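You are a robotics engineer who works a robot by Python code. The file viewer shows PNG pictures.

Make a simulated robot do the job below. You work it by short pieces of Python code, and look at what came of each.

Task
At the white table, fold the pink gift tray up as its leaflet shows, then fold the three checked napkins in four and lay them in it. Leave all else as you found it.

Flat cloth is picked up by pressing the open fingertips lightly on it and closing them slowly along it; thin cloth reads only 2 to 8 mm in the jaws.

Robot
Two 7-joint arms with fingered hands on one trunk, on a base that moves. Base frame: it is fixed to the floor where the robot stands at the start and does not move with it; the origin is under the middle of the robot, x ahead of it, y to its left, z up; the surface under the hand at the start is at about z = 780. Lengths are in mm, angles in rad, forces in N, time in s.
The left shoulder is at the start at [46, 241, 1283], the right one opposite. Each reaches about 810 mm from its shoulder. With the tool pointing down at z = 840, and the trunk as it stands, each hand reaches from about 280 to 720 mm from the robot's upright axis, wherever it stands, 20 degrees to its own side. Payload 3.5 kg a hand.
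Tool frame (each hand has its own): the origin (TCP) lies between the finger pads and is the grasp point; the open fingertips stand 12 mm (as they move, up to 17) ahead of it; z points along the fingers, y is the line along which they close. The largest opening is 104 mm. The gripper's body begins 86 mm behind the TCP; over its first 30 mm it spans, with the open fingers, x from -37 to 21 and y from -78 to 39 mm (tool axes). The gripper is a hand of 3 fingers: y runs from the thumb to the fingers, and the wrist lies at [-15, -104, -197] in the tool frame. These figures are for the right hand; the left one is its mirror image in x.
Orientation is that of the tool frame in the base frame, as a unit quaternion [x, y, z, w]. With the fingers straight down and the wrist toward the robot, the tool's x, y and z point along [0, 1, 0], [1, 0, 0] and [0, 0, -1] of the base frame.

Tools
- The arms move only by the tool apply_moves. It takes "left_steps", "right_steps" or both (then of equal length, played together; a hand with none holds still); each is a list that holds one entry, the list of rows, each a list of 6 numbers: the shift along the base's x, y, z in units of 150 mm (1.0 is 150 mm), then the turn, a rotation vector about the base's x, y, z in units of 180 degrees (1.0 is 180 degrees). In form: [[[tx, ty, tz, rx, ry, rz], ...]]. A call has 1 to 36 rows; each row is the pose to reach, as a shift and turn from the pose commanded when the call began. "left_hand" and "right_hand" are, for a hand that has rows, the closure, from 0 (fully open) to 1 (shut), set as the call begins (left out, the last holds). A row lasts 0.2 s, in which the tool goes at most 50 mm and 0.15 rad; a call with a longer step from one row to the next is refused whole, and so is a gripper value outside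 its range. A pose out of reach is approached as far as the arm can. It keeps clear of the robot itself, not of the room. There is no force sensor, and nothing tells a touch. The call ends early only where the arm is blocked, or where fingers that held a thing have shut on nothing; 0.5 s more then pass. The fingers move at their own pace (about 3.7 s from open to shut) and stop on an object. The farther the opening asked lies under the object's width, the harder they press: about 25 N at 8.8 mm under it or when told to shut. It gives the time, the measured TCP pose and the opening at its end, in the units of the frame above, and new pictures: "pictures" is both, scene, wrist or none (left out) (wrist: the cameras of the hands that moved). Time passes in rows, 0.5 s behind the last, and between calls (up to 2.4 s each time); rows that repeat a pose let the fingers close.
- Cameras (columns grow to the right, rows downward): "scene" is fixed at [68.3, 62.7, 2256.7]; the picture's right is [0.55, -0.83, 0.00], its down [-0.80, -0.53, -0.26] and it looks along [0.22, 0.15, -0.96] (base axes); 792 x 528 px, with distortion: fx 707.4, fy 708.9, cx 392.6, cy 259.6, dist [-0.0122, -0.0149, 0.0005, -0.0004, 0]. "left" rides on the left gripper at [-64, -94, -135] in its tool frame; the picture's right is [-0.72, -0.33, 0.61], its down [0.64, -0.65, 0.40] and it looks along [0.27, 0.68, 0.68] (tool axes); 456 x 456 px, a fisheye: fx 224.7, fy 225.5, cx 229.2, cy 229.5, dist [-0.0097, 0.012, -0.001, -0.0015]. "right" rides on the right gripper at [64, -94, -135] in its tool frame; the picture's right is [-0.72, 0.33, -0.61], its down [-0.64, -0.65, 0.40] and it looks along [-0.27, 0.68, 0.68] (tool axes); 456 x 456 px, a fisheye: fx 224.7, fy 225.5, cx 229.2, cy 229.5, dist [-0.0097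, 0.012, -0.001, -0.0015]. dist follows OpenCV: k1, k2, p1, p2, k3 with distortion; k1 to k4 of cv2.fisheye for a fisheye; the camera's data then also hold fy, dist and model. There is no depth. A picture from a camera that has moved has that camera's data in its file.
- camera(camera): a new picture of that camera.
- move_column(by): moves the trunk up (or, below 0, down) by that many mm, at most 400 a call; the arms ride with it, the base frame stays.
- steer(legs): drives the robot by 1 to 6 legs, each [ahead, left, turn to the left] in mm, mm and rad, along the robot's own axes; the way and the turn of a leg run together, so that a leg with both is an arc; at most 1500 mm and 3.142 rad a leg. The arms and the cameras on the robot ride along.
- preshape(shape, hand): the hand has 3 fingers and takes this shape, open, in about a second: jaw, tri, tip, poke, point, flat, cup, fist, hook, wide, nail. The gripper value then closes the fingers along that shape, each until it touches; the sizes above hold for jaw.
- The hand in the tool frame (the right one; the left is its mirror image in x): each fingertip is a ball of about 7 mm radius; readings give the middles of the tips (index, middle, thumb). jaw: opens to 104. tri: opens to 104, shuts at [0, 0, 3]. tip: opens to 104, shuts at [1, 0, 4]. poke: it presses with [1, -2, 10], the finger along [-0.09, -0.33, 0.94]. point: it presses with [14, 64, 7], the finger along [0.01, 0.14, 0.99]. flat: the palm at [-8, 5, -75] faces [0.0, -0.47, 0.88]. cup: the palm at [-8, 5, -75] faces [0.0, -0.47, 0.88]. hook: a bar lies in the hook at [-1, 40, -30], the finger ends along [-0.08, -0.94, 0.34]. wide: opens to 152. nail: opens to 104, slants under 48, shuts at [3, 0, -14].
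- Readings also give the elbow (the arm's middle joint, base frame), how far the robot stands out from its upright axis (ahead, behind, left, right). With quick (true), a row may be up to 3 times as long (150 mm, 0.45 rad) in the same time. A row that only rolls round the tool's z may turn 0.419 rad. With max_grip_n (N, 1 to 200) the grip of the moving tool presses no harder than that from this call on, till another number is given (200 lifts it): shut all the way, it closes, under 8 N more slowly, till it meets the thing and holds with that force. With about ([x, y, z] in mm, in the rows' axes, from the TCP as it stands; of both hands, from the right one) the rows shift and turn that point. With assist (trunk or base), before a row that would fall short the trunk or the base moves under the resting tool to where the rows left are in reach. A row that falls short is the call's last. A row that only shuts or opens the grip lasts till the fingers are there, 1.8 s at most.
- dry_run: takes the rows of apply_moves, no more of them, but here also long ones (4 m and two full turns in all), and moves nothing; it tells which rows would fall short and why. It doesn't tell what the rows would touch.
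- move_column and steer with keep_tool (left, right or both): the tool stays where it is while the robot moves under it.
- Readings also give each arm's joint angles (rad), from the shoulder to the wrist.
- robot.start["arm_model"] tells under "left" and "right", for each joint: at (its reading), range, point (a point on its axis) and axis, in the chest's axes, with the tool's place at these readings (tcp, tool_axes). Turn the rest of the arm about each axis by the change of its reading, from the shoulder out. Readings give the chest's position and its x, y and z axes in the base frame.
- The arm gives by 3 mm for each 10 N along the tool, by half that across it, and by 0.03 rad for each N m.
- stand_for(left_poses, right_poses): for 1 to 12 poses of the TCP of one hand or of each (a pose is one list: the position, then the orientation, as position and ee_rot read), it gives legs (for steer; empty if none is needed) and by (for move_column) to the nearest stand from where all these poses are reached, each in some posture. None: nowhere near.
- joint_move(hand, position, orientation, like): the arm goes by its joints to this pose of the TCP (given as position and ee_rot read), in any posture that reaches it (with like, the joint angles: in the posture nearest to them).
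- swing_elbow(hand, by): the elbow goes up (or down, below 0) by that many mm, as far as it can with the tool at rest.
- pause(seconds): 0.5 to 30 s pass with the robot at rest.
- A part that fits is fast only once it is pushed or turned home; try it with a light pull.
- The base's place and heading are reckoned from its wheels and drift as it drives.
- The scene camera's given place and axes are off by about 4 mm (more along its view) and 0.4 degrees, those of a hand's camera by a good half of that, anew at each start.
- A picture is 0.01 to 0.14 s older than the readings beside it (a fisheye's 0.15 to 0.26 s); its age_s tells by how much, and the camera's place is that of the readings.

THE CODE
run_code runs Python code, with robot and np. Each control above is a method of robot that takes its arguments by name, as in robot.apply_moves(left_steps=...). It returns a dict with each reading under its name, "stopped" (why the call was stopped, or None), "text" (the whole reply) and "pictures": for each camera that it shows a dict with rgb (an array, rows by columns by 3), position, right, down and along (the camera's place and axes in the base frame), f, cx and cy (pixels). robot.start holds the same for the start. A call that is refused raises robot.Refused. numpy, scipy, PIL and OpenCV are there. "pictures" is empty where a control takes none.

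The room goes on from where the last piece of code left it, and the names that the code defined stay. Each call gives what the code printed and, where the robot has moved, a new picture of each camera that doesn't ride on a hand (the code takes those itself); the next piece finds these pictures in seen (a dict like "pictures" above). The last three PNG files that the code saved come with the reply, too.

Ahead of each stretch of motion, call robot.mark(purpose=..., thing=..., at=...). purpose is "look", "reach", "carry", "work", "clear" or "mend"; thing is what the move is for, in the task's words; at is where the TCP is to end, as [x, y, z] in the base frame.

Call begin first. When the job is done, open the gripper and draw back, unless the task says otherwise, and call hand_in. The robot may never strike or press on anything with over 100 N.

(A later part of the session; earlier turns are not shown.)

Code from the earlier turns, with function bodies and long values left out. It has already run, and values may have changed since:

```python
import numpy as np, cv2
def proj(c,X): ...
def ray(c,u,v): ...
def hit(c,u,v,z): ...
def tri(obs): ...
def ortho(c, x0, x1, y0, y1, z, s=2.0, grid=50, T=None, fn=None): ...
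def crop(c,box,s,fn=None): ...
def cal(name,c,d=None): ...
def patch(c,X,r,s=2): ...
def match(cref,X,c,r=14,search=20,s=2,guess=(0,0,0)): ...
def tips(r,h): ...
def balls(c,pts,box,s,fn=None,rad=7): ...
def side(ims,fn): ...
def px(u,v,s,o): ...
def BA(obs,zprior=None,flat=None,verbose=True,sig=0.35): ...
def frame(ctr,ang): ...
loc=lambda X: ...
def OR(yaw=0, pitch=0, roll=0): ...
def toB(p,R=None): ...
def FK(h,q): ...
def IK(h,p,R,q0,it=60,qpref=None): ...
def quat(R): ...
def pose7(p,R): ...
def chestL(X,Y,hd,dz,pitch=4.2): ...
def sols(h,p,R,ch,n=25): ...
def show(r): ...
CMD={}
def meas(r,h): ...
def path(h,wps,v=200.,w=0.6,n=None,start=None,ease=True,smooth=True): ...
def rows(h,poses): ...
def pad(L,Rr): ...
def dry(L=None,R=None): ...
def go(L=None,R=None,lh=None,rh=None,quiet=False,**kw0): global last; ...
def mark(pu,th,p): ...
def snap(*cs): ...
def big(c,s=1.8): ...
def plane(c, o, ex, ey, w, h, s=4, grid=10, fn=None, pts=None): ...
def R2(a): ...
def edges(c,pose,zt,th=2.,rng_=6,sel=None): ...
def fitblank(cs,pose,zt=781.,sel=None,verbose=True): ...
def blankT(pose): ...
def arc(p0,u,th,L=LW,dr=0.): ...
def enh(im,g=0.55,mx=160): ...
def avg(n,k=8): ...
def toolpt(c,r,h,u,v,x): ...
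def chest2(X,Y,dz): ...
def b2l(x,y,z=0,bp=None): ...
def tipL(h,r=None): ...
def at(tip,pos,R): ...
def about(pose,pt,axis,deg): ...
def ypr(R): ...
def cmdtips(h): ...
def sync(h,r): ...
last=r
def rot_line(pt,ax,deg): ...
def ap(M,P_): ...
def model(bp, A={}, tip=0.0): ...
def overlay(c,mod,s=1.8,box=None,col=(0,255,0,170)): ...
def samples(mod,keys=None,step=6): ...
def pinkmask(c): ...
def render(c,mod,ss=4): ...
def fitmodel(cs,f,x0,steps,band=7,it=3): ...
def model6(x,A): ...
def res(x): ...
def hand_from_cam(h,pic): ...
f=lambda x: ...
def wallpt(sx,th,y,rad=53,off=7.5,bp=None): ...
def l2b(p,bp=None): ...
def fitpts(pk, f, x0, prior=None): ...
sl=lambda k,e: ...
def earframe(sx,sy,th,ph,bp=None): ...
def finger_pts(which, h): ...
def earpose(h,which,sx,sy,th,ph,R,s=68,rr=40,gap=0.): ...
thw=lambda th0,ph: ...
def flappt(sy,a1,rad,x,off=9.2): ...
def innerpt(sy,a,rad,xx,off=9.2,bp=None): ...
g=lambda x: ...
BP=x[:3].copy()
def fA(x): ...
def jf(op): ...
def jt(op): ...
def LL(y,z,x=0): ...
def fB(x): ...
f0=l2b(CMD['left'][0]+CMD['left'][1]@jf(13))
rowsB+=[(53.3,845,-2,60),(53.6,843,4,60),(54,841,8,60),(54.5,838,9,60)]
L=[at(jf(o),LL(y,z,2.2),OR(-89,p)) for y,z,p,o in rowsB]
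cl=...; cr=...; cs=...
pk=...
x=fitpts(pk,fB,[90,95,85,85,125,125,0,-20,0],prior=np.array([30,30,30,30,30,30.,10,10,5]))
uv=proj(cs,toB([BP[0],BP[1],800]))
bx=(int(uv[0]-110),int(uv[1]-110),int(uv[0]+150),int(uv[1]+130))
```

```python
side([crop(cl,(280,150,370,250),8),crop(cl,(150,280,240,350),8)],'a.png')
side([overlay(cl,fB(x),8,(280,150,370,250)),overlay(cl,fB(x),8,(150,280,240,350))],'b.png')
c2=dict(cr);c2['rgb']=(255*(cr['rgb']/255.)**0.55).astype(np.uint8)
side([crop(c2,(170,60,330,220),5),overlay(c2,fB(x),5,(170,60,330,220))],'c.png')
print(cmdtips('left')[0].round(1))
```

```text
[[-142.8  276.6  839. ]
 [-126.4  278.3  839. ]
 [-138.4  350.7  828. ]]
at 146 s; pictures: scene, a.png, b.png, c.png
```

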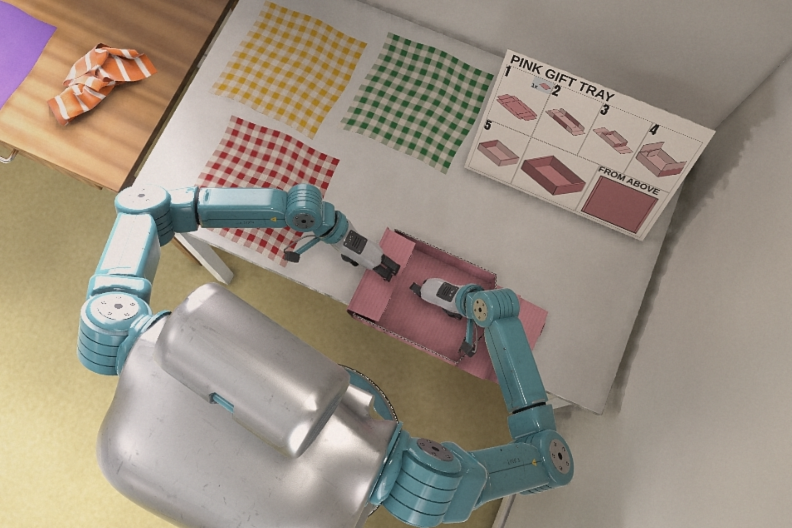

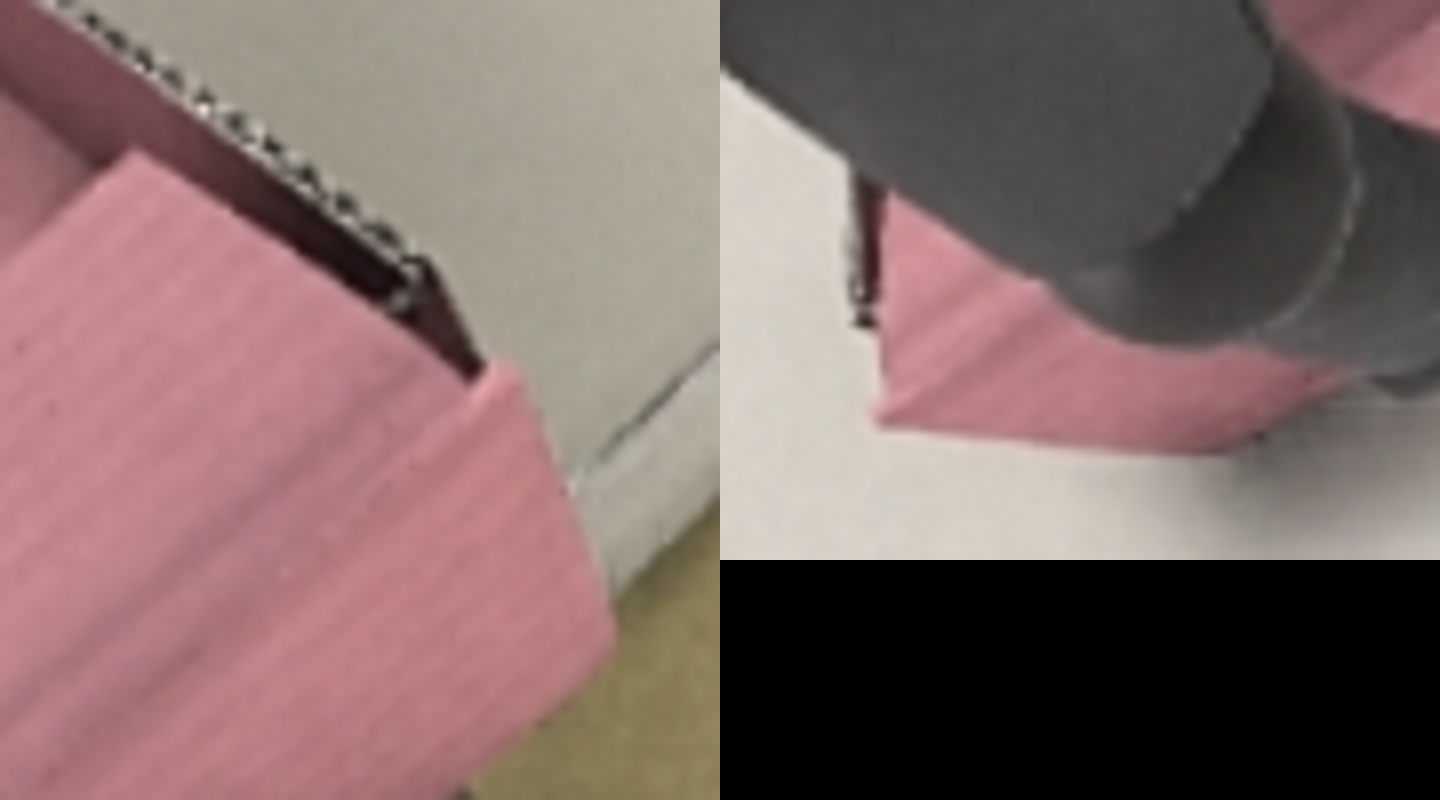

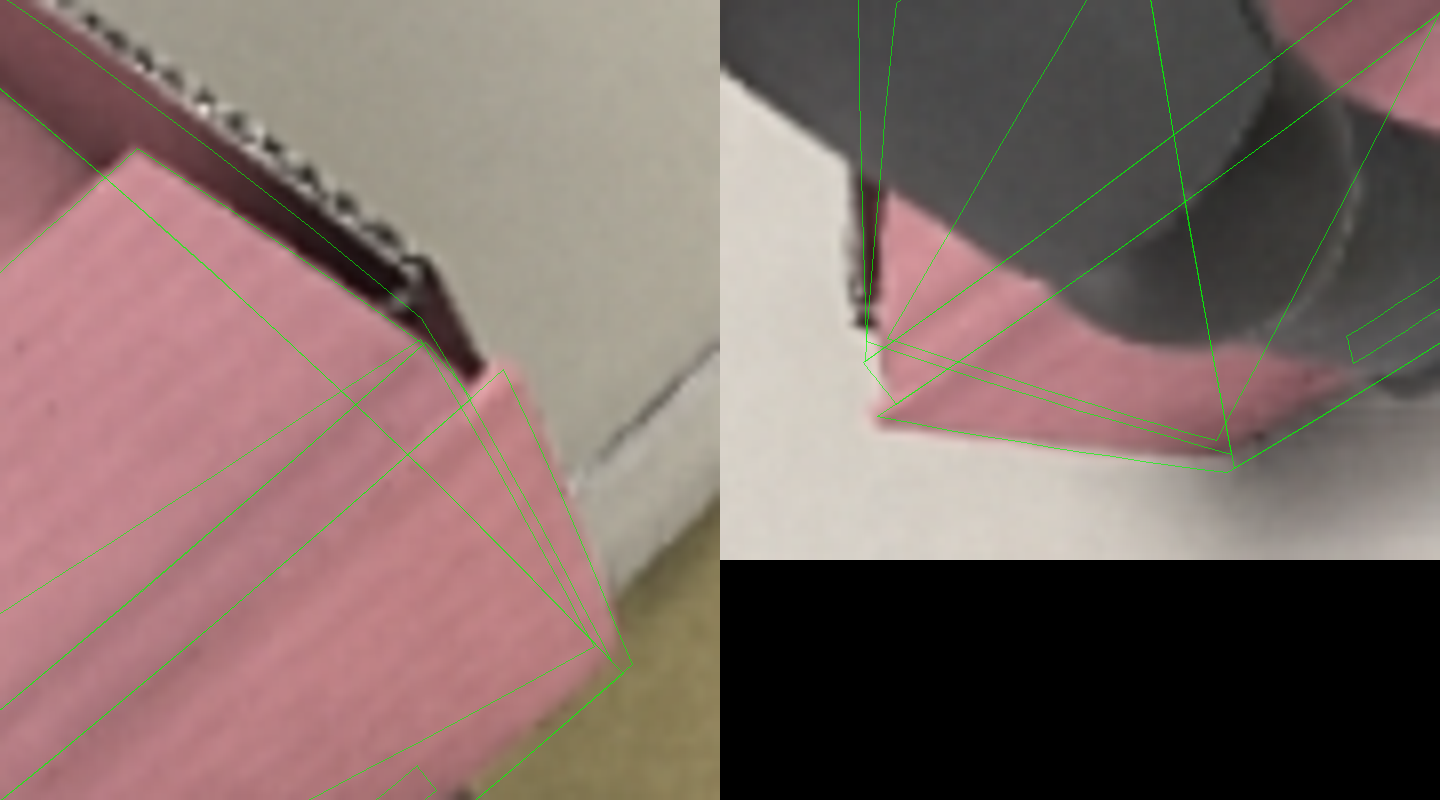

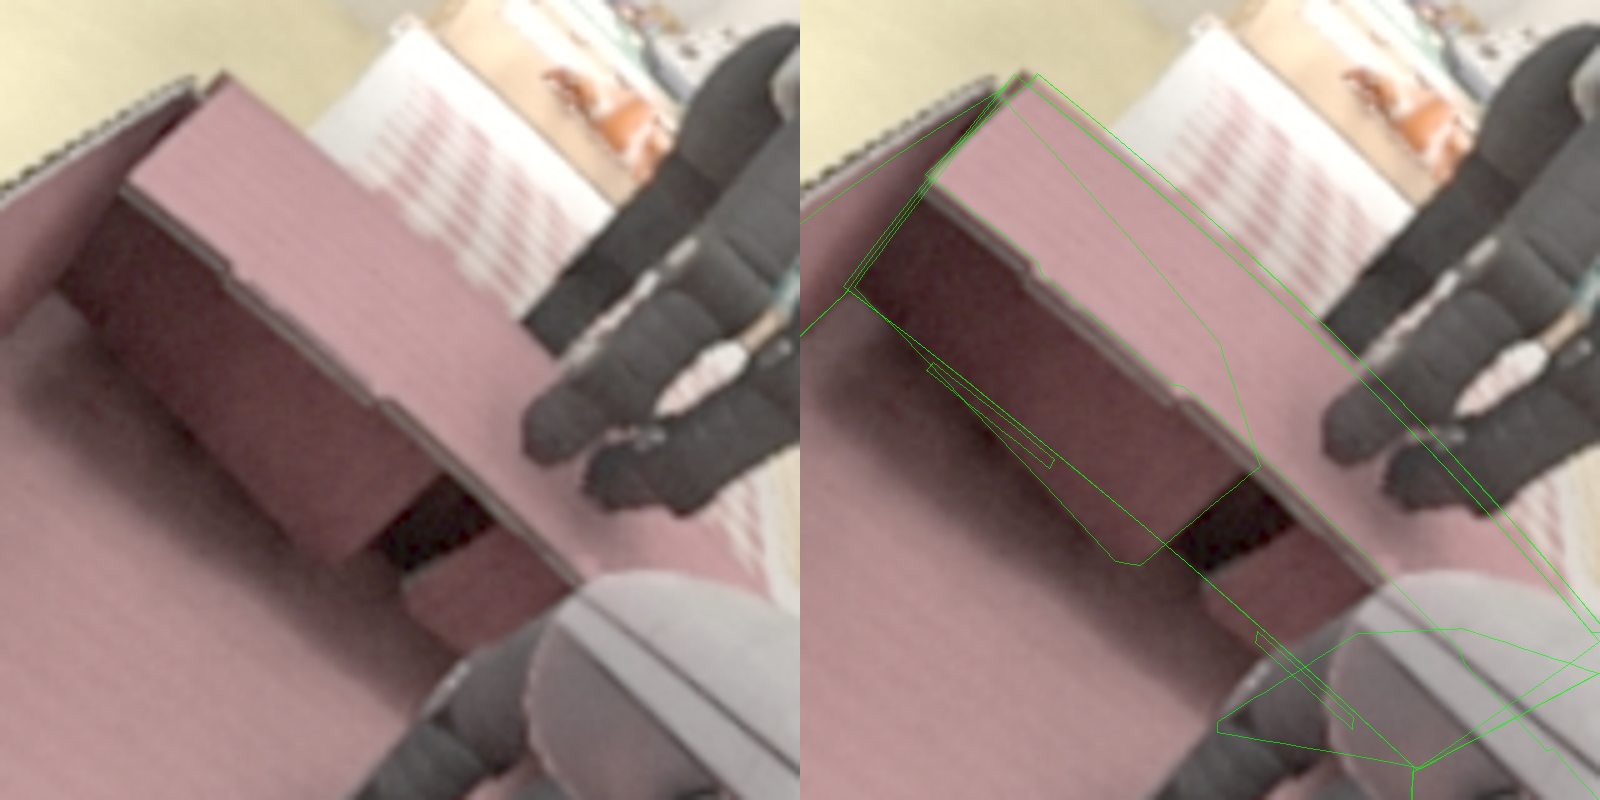

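```python
BP=BP+x[6:9];print(BP)
f0=l2b(CMD['left'][0]+CMD['left'][1]@jf(60));print(f0)
rowsB=[(85.5,837.5,9,54.4),(82,836,8.5,48.8),(77.5,833.5,7.5,44),(73,831,6,44),(69.5,828,5,44),(68.5,826,4,44)]
L=[at(jf(o),LL(y,z,f0[0]),OR(-89,p)) for y,z,p,o in rowsB]
print([(l2b(l[0]+l[1]@jt(o[3]))).round(1).tolist() for l,o in zip(L,rowsB)])
def look(fn='a.png'):
    global cl,cr,cs
    cl,cr,cs=snap('left','right','scene')
    side([big(cl),big(cr)],fn)
if dry(L):
    mark('work','pink gift tray: press the left inner wall down into the tray',L[-1][0])
    try: r=go(L,lh=1-44/104)
    except RuntimeError: r=last;sync('left',r)
    look();print(r['left_fingertips'])
```

```text
[-135.99853448  190.33115584    0.32394757]
[  1.71645034  86.05042262 838.        ]
[[-1.3, 154.2, 827.6], [-1.2, 145.2, 827.6], [-1.2, 136.1, 826.8], [-1.2, 131.8, 825.8], [-1.2, 128.3, 823.9], [-1.2, 127.4, 822.9]]
DRY: every row is in reach
L p [-135.5  284.6  837.6] ypr [-88.9   4.8   0.5] gap 45.8 jaw elbow [-252.  652. 1055.] q [ 0.93  0.43 -1.34  1.68 -1.92  0.86  2.63]
    off [ 2.2 -3.6  9.6] tips [[-140.7, 254.9, 835.8], [-124.0, 258.7, 838.3], [-135.0, 316.9, 832.0]]
R p [-133.7  162.3  786.3] ypr [82.   0.1 -0.5] gap 59.8 nail elbow [-356. -110. 1023.] q [ 0.46  0.7  -0.81  1.74  1.22 -1.03 -0.86]
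    off [2.3 0.6 6.3] tips [[-128.8, 198.5, 791.8], [-125.8, 157.1, 834.1], [-138.7, 125.5, 792.0]]
t 147.7 stopped None chest [-486.  309. 1245.] pitch 5.6 base [-31.0, 233.0, 0.146]
[[-5.7, 29.4, 4.2], [11.1, 26.1, 1.6], [1.1, -32.6, 2.9]]
at 148 s; pictures: scene, a.png
```

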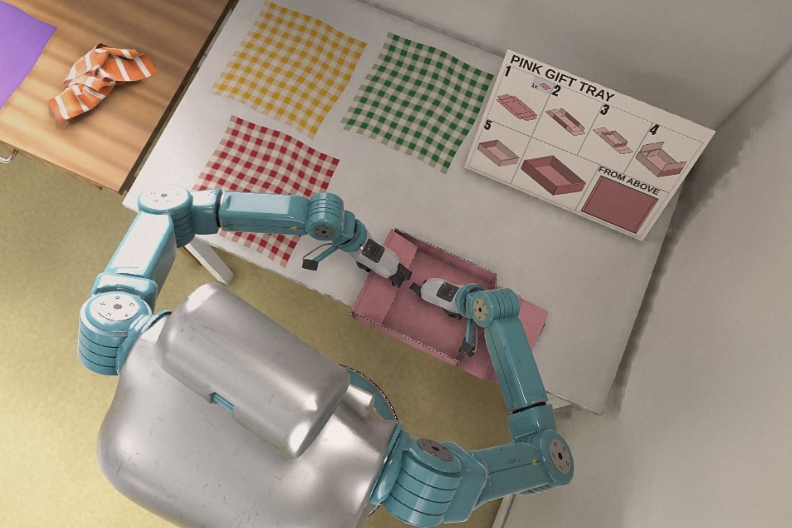

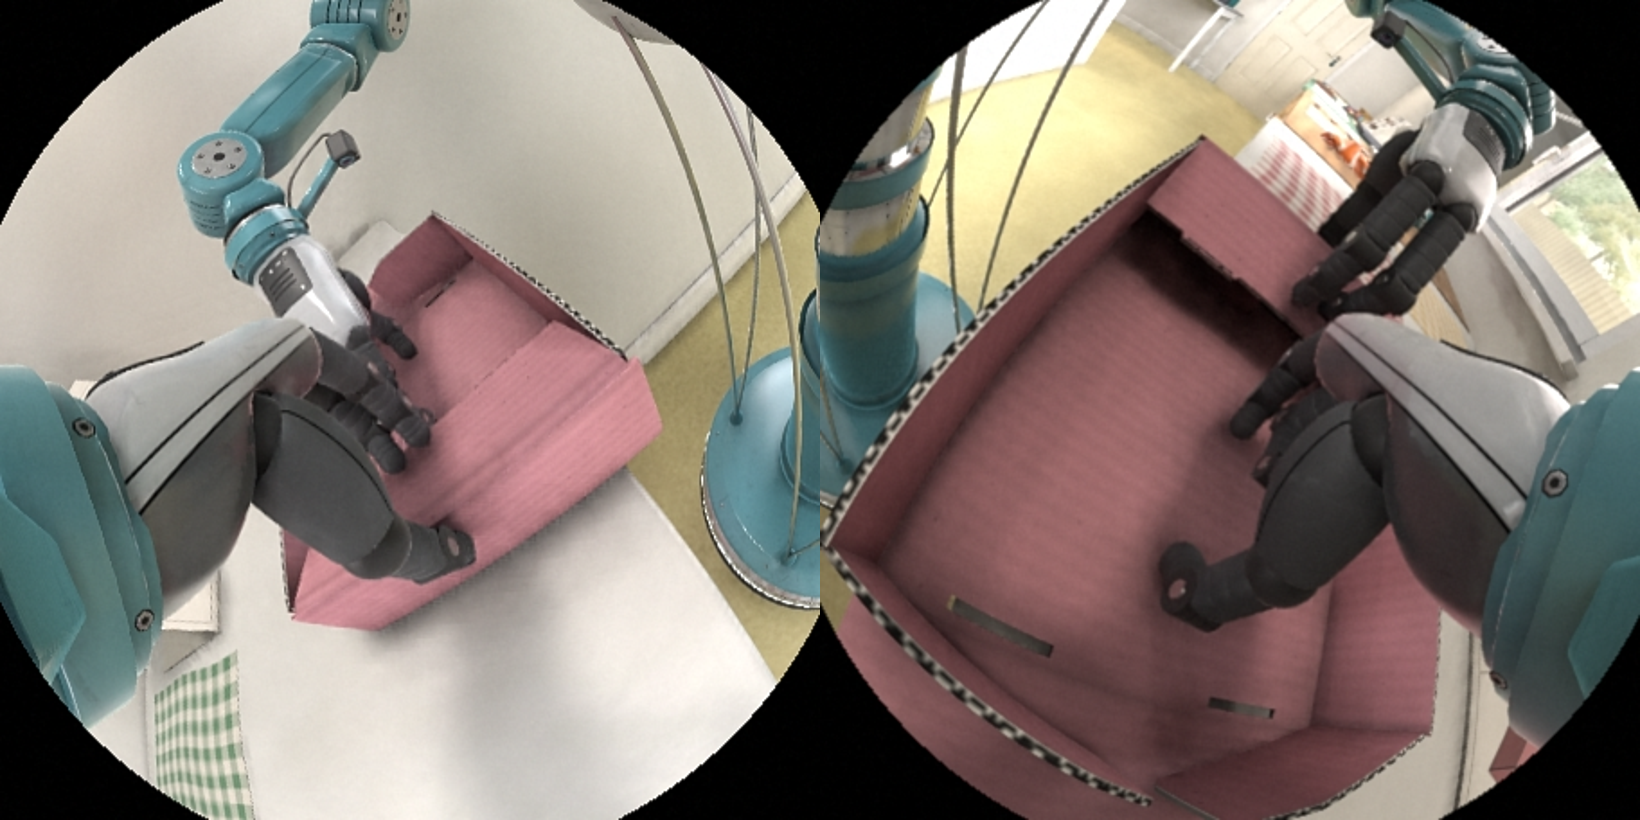

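```python
rowsB=[(71.5,816,-2,38.4),(78,807.5,-8,32.8),(85,802,-13,27.2),(85.5,801,-14,27)]
L=[at(jf(o),LL(y,z,f0[0]),OR(-89,p)) for y,z,p,o in rowsB]
print([(l2b(l[0]+l[1]@jt(o[3]))).round(1).tolist() for l,o in zip(L,rowsB)])
if dry(L):
    mark('work','pink gift tray: press the left inner wall down into the tray',L[-1][0])
    try: r=go(L,lh=1-27/104)
    except RuntimeError: r=last;sync('left',r)
    look();print(r['left_fingertips'])
```

```text
[[-1.1, 124.8, 818.9], [-1.0, 125.2, 815.1], [-1.0, 125.9, 812.5], [-1.0, 126.0, 812.1]]
DRY: every row is in reach
!!!! clock: 148.9
left_position: [358.0, 261.4, 836.9]
left_ee_rot: [0.996, 0.078, 0.001, -0.052]
left_finger_gap: 35.6
left_shape: jaw
left_fingertips: [[-5.6, 19.3, 3.2], [10.8, 21.9, 5.0], [-0.4, -29.9, 3.3]]
left_joint angles: [1.018, 0.323, -1.41, 1.628, -2.014, 1.023, 2.787]
left_elbow: [214.0, 585.0, 1069.0]
right_position: [374.4, 145.0, 786.2]
right_ee_rot: [0.0, 1.0, 0.001, 0.004]
right_finger_gap: 59.8
right_shape: nail
right_fingertips: [[0.2, 36.6, -5.4], [-8.9, -3.9, -47.7], [-0.3, -37.1, -5.8]]
right_joint angles: [0.464, 0.703, -0.806, 1.735, 1.218, -1.031, -0.866]
right_elbow: [192.0, -156.0, 1023.0]
left joints allow a turn about the tool's z of: [1.745, -0.524]
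trunk travel left (down, up): [-340.0, 414.0]
robot x, y, heading: [-31.0, 233.0, 0.146]
stands out: [450.0, 240.0, 370.0, 500.0]
chest position: [5.5, 240.5, 1245.6]
chest axes: [[0.9842, 0.1476, -0.0976], [-0.1483, 0.9889, 0.0001], [0.0966, 0.0144, 0.9952]]
stopped in row 4 (left hand): the arm was blocked; the commanded pose is now the measured one
L p [-133.3  279.7  836.9] ypr [-89.1  -5.9   0.6] gap 35.6 jaw elbow [-231.  620. 1069.] q [ 1.02  0.32 -1.41  1.63 -2.01  1.02  2.79]
    off [  4.3 -15.3  27. ] tips [[-138.6, 260.7, 831.7], [-122.1, 258.6, 829.8], [-134.2, 309.7, 836.7]]
R p [-133.3  162.1  786.2] ypr [82.   0.1 -0.5] gap 59.8 nail elbow [-356. -110. 1023.] q [ 0.46  0.7  -0.81  1.74  1.22 -1.03 -0.87]
    off [2.7 0.4 6.2] tips [[-128.5, 198.4, 791.7], [-125.5, 157.0, 834.0], [-138.3, 125.3, 791.9]]
t 148.9 stopped stopped in row 4 (left hand): the arm was blocked; the commanded pose is now the measured one chest [-485.  308. 1246.] pitch 5.6 base [-31.0, 233.0, 0.146]
sync left [ 3.  -9.7 29.6] [-89.1  -5.9   0.6] [-89. -14.   0.]
[[-5.6, 19.3, 3.2], [10.8, 21.9, 5.0], [-0.4, -29.9, 3.3]]
at 150 s; pictures: scene, a.png
```

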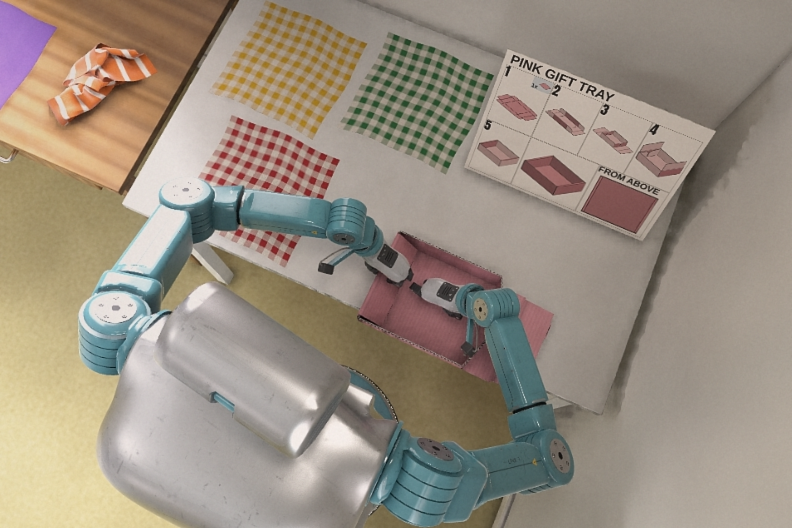

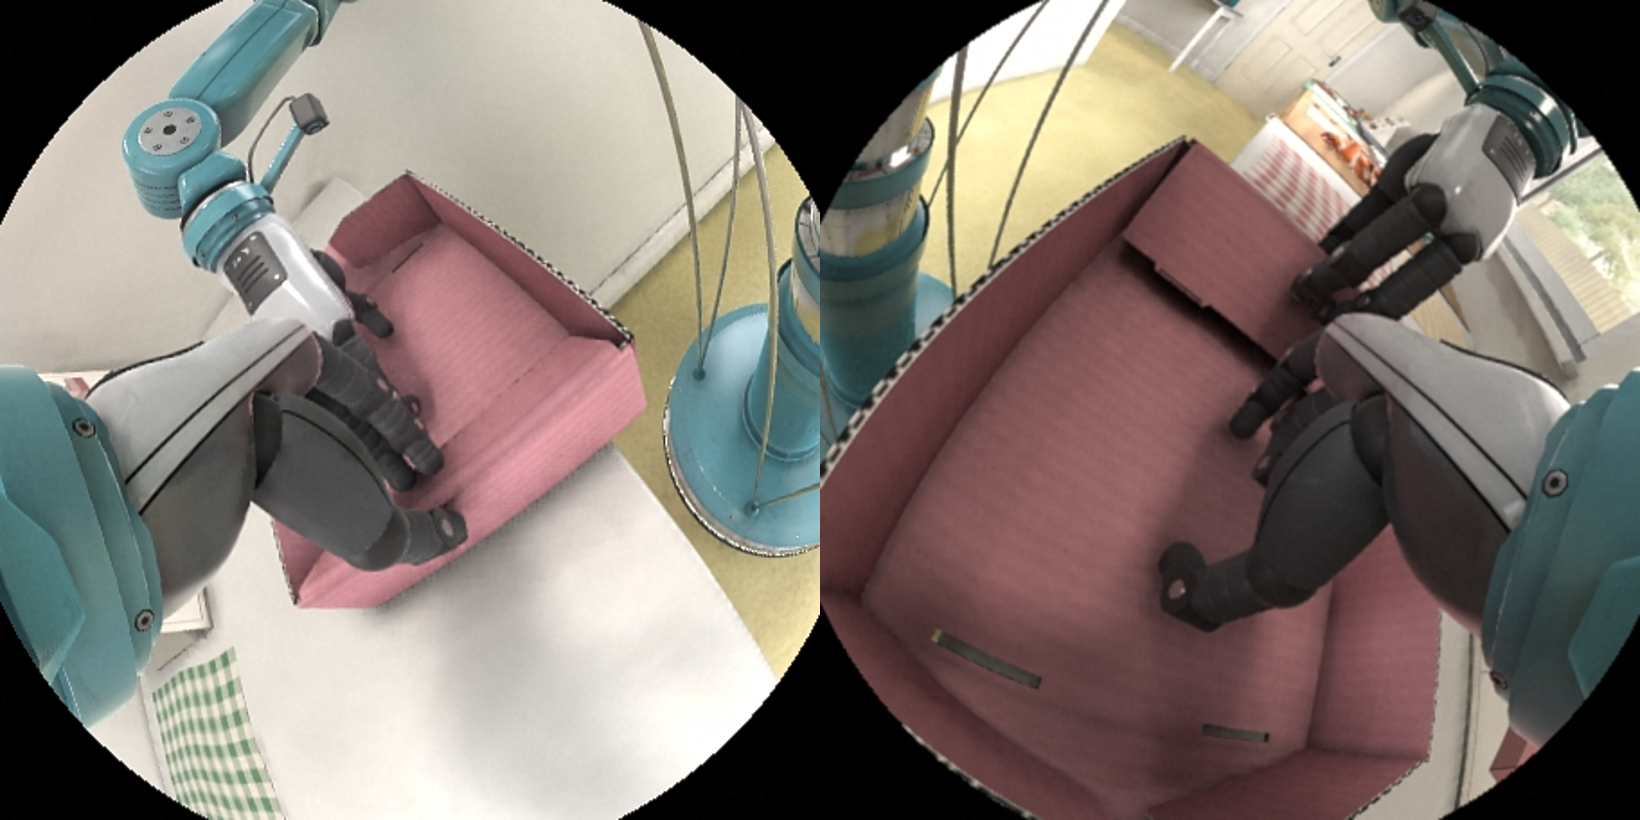

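```python
pk=[(cr,(305,238),1.8,lambda m:m['Li'][10]),(cl,(570,337),1.8,lambda m:m['Li'][10]),(cl,(632,344),1.8,lambda m:m['L'][2]),(cl,(646,404),1.8,lambda m:m['L'][3]),(cl,(297,607),1.8,lambda m:m['L'][1]),(cl,(380,608),1.8,lambda m:m['L'][0]),
    (cl,(408,171),1.8,lambda m:m['N'][2]),(cr,(366,137),1.8,lambda m:m['N'][1]),(cr,(607,760),1.8,lambda m:m['F'][2]),
    (cr,(115,630),1.8,lambda m:m['slot-1-1'][2]),(cr,(222,678),1.8,lambda m:m['slot-1-1'][3]),(cr,(383,724),1.8,lambda m:m['slot1-1'][3]),(cr,(449,733),1.8,lambda m:m['slot1-1'][2])]
x=fitpts(pk,fB,[90,135,88,88,92,92,0,-14,0],prior=np.array([30,30,30,30,30,30.,10,10,5]));print(x.round(1).tolist())
side([overlay(cl,fB(x)),overlay(cr,fB(x))],'a.png')
c2=dict(cr);c2['rgb']=(255*(cr['rgb']/255.)**0.55).astype(np.uint8)
side([crop(c2,(150,60,330,240),4.5),overlay(c2,fB(x),4.5,(150,60,330,240))],'c.png')
side([crop(cl,(280,150,370,250),8),crop(cl,(140,270,240,350),8)],'b.png')
print(CMD['left'][0],cmdtips('left')[0].round(1))
```

```text
[ 9.370e+01  1.329e+02  8.560e+01  8.820e+01  9.200e+01  9.200e+01
 -2.000e-01 -1.170e+01  1.000e-01] rms 1.4
[93.7, 132.9, 85.6, 88.2, 92.0, 92.0, -0.2, -11.7, 0.1]
[-134.57303857  285.20706468  839.52718761] [[-140.   268.1  833. ]
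 [-123.1  265.7  833. ]
 [-135.1  302.7  837. ]]
at 150 s; pictures: scene, a.png, c.png, b.png
```

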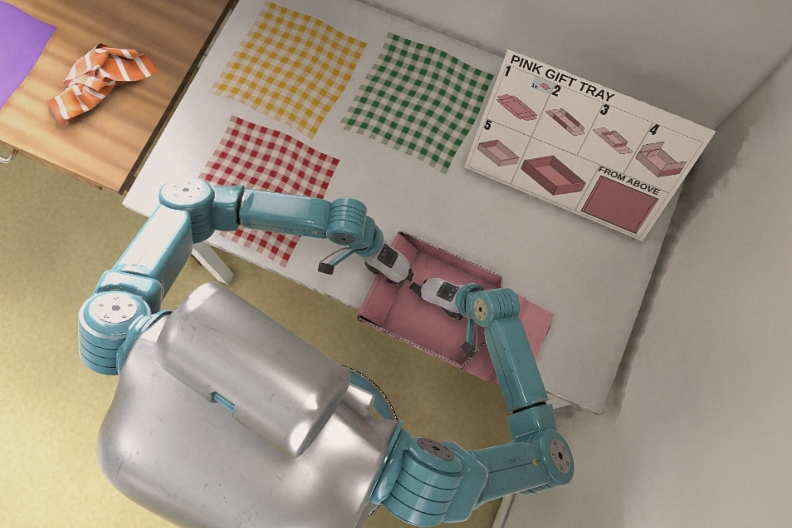

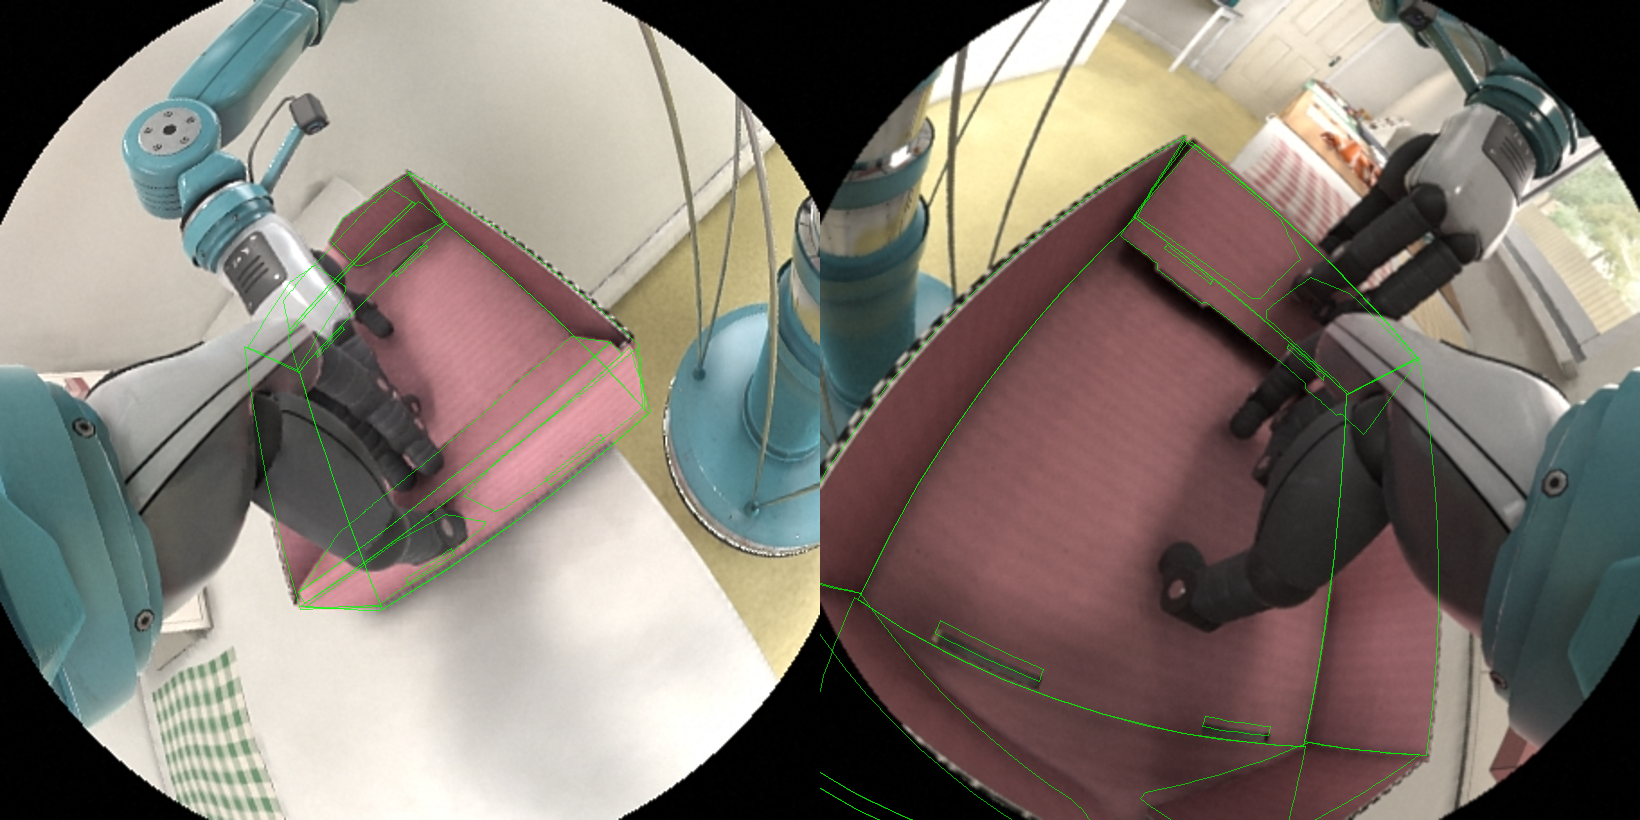

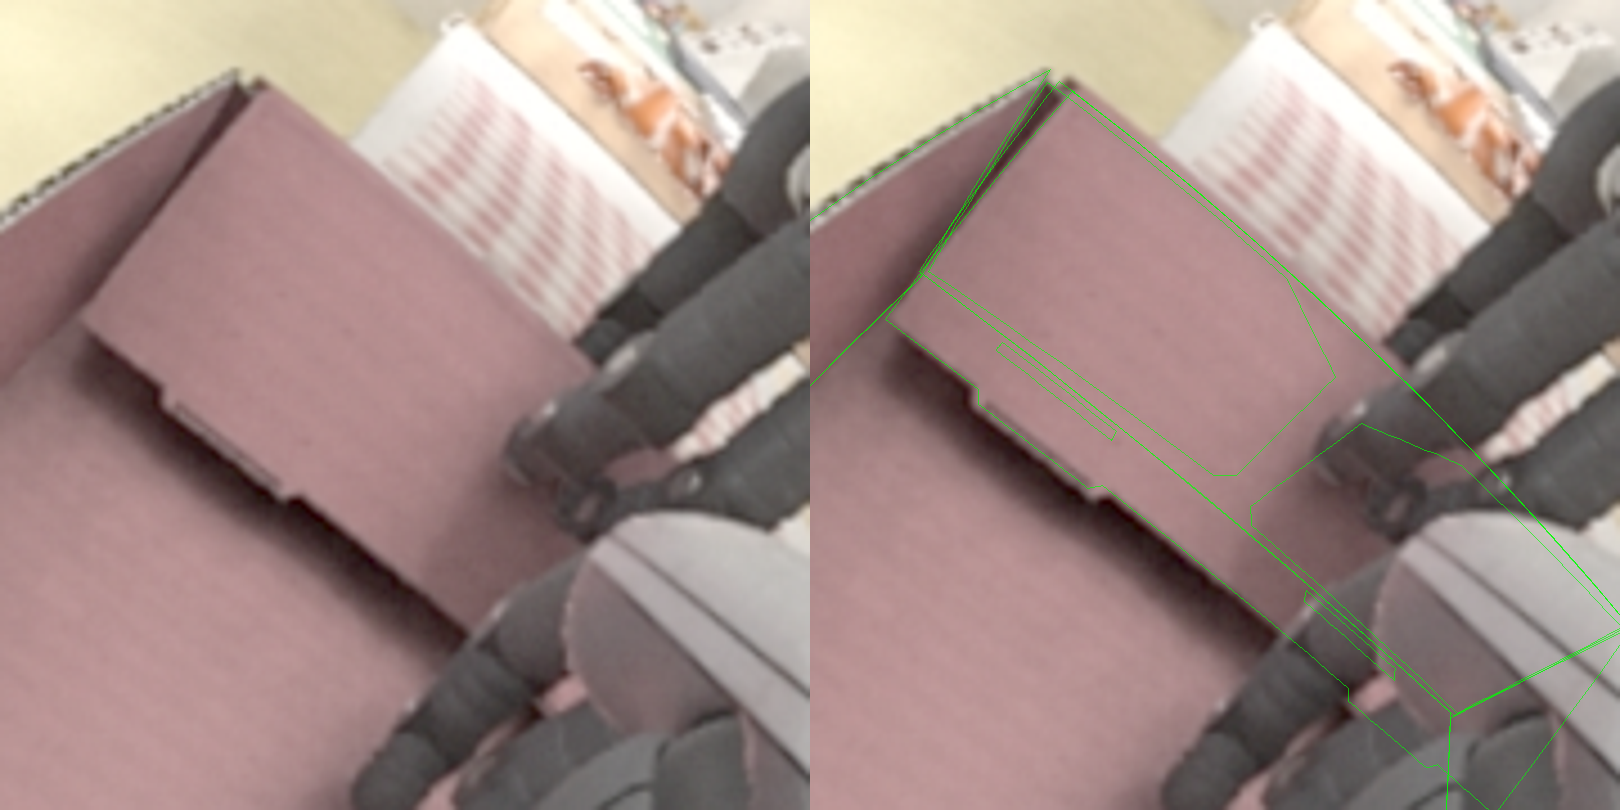

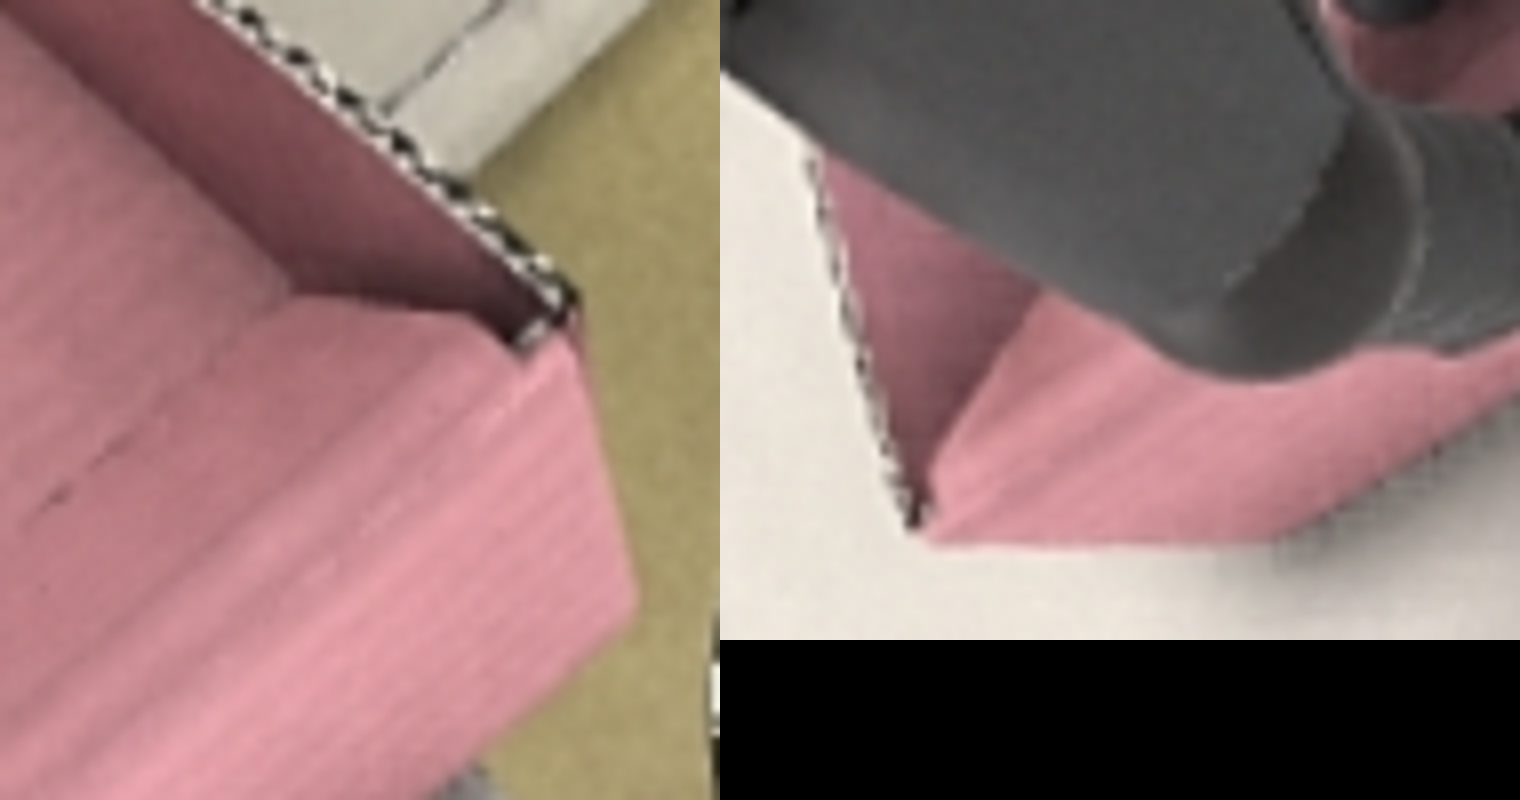

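```python
BP=BP+x[6:9];print(BP)
f0=l2b(CMD['left'][0]+CMD['left'][1]@jf(27));print(f0)
rowsB=[(84,832.5,-4,32.6),(80,828.5,0,38.2),(75.5,823,4,44),(72,818.5,8,44),(70,815.5,10,44)]
L=[at(jf(o),LL(y,z,f0[0]),OR(-89,p)) for y,z,p,o in rowsB]
print([(l2b(l[0]+l[1]@jt(o[3]))).round(1).tolist() for l,o in zip(L,rowsB)])
if dry(L):
    mark('mend','pink gift tray: set the fingers lower on the left inner wall',L[-1][0])
    try: r=go(L,lh=1-44/104)
    except RuntimeError: r=last;sync('left',r)
    look();print(r['left_fingertips'])
```

```text
[-136.19780143  178.58873866    0.42039216]
[  5.13179415  86.44916986 833.43481238]
[[2.5, 131.4, 836.8], [2.4, 133.2, 829.5], [2.3, 134.4, 819.9], [2.3, 130.5, 811.3], [2.3, 128.3, 806.2]]
DRY: every row is in reach
L p [-132.3  272.1  813. ] ypr [-88.7  10.   -0.1] gap 50.5 jaw elbow [-264.  644. 1040.] q [ 0.86  0.4  -1.32  1.56 -1.81  0.75  2.45]
    off [ 2.3 -5.9 -1.4] tips [[-138.0, 239.1, 814.2], [-120.3, 238.0, 815.8], [-132.9, 303.5, 804.7]]
R p [-133.5  161.9  786.2] ypr [82.   0.3 -0.5] gap 59.8 nail elbow [-356. -110. 1024.] q [ 0.46  0.7  -0.8   1.73  1.22 -1.03 -0.87]
    off [2.5 0.3 6.2] tips [[-128.6, 198.2, 791.8], [-125.6, 156.6, 833.9], [-138.4, 125.1, 791.8]]
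t 151.4 stopped None chest [-485.  308. 1246.] pitch 5.6 base [-31.0, 233.0, 0.146]
[[-6.4, 32.6, 4.5], [11.3, 34.4, 3.2], [0.2, -32.3, 2.7]]
at 151 s; pictures: scene, a.png
```

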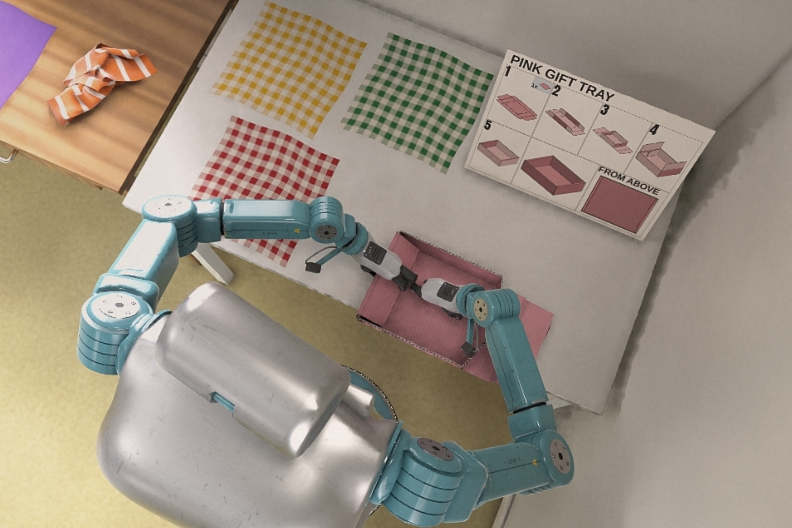

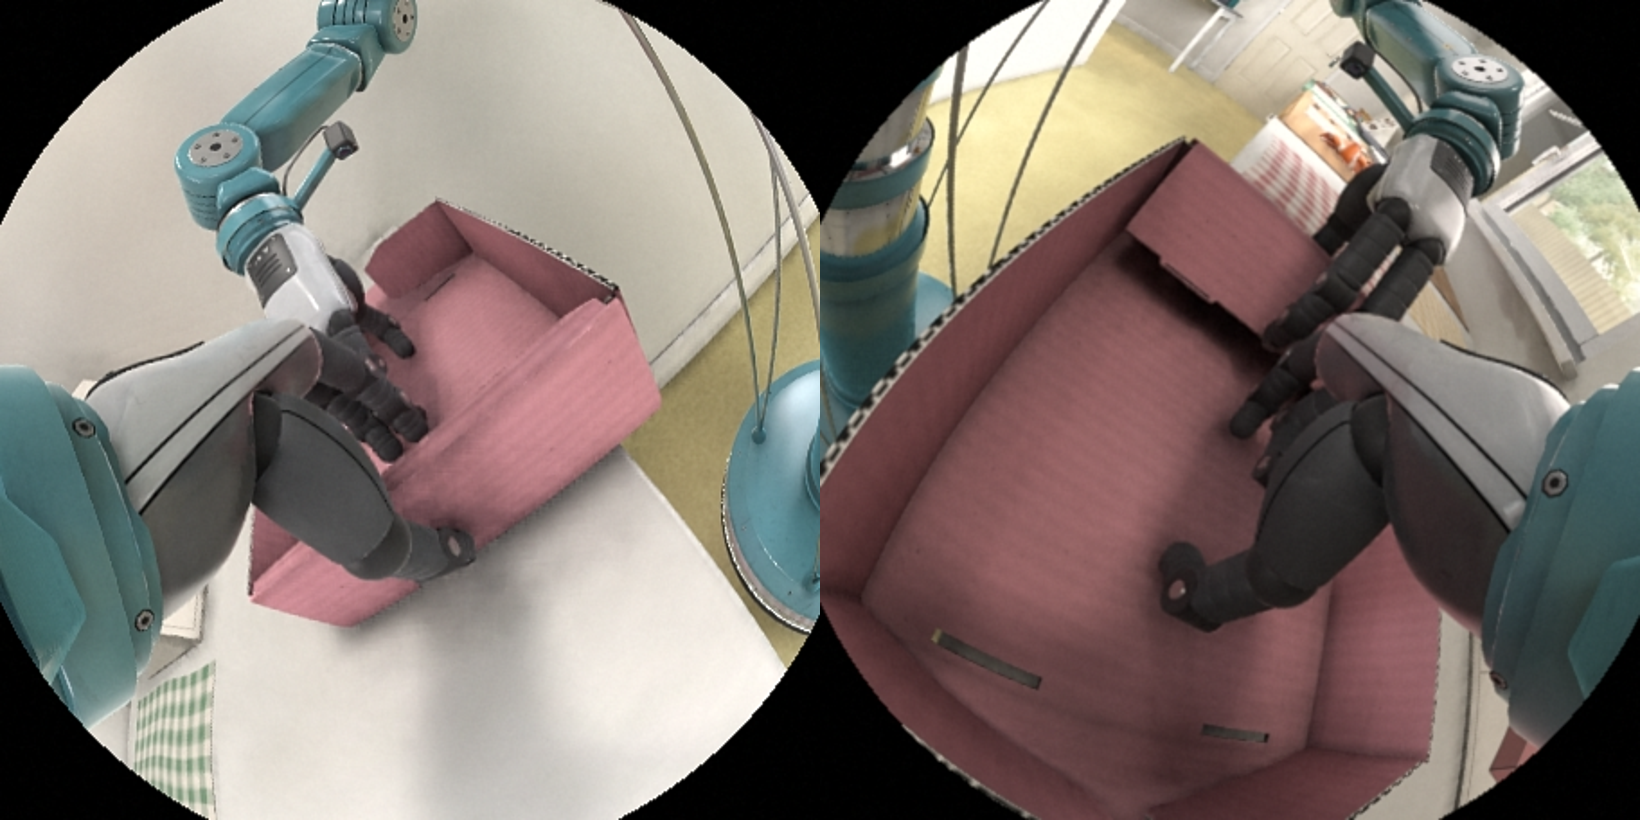

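```python
q=robot.camera(camera='left');print(q.keys());print(q['text'][:600])
print(cmdtips('left'))
print(CMD['left'][0],ypr(CMD['left'][1]))
c=cal('left',q['pictures']['left'])
Rm=meas(r,'left')[1]
print(loc(q['pictures']['left']['position'])-Rm@np.array([-64,-94,-135]))
```

```text
dict_keys(['stopped', 'text', 'taken', 'pictures'])
taken
(array([[-139.93913924,  239.78961148,  813.        ],
       [-122.96641715,  238.40155348,  815.        ],
       [-135.08638497,  302.72966849,  803.        ]]), 'every row is in reach\nleft fingertips at the last pose, as now bent (base frame): [[357.0, 221.0, 813.0], [374.0, 222.0, 815.0], [353.0, 284.0, 803.0]]')
[-134.59335642  278.02736981  814.36870422] [-89.  10.   0.]
[-133.09692968  271.87444786  813.84291177]
at 151 s; pictures: scene
```

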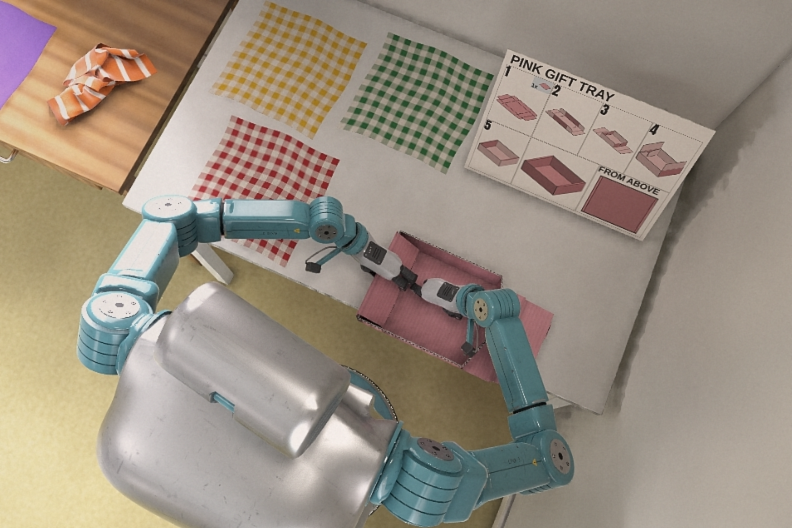

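```python
sync('left',r)
t0=l2b(CMD['left'][0]+CMD['left'][1]@jt(50.5));print(t0)
rowsB=[(8.6,44.9),(5.6,39.3),(1.8,33.7),(-3.3,28.1),(-8.4,22.5),(-13.6,16.9),(-18,11.3),(-19,9),(-19,9)]
L=[at(jt(o),LL(124.8,802.8,t0[0]),OR(-89,p)) for p,o in rowsB]
print([(l2b(l[0]+l[1]@jf(o[1]))).round(1).tolist() for l,o in zip(L,rowsB)])
if dry(L):
    mark('work','pink gift tray: press the left inner wall out against the ears',L[-1][0])
    try: r=go(L,lh=1)
    except RuntimeError: r=last
    look();print(r['left_fingertips'],cmdtips('left')[0].round(1))
```

```text
sync left [-0.3 -5.7 -2.4] [-88.7  10.   -0.1] [-89.  10.   0.]
[  1.82437637 125.77445821 803.3037234 ]
[[4.6, 65.4, 810.8], [4.6, 70.7, 807.1], [4.5, 76.1, 803.3], [4.5, 81.9, 799.3], [4.4, 87.9, 796.3], [4.3, 94.1, 794.3], [4.3, 100.1, 793.7], [4.3, 102.5, 794.0], [4.3, 102.5, 794.0]]
DRY: every row is in reach
L p [-133.6  287.6  803.9] ypr [-89.3 -17.9   0.2] gap 28.0 jaw elbow [-222.  583. 1071.] q [ 1.04  0.2  -1.5   1.47 -2.08  1.14  2.84]
    off [ 1.8 -3.2  2.3] tips [[-138.9, 269.6, 794.8], [-121.6, 268.7, 795.9], [-133.9, 304.7, 808.1]]
R p [-133.4  162.1  786.6] ypr [82.  -0.  -0.5] gap 60.2 nail elbow [-356. -109. 1024.] q [ 0.46  0.7  -0.81  1.73  1.22 -1.03 -0.86]
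    off [2.6 0.4 6.6] tips [[-128.6, 198.4, 792.0], [-125.6, 157.1, 834.4], [-138.4, 125.3, 792.4]]
t 153.7 stopped None chest [-485.  308. 1246.] pitch 5.6 base [-31.0, 233.0, 0.146]
[[-5.6, 19.8, 3.2], [11.7, 20.6, 1.8], [-0.1, -17.6, 1.3]] [[-140.6  278.3  795. ]
 [-123.5  277.9  795. ]
 [-135.9  296.8  804. ]]
at 154 s; pictures: scene, a.png
```

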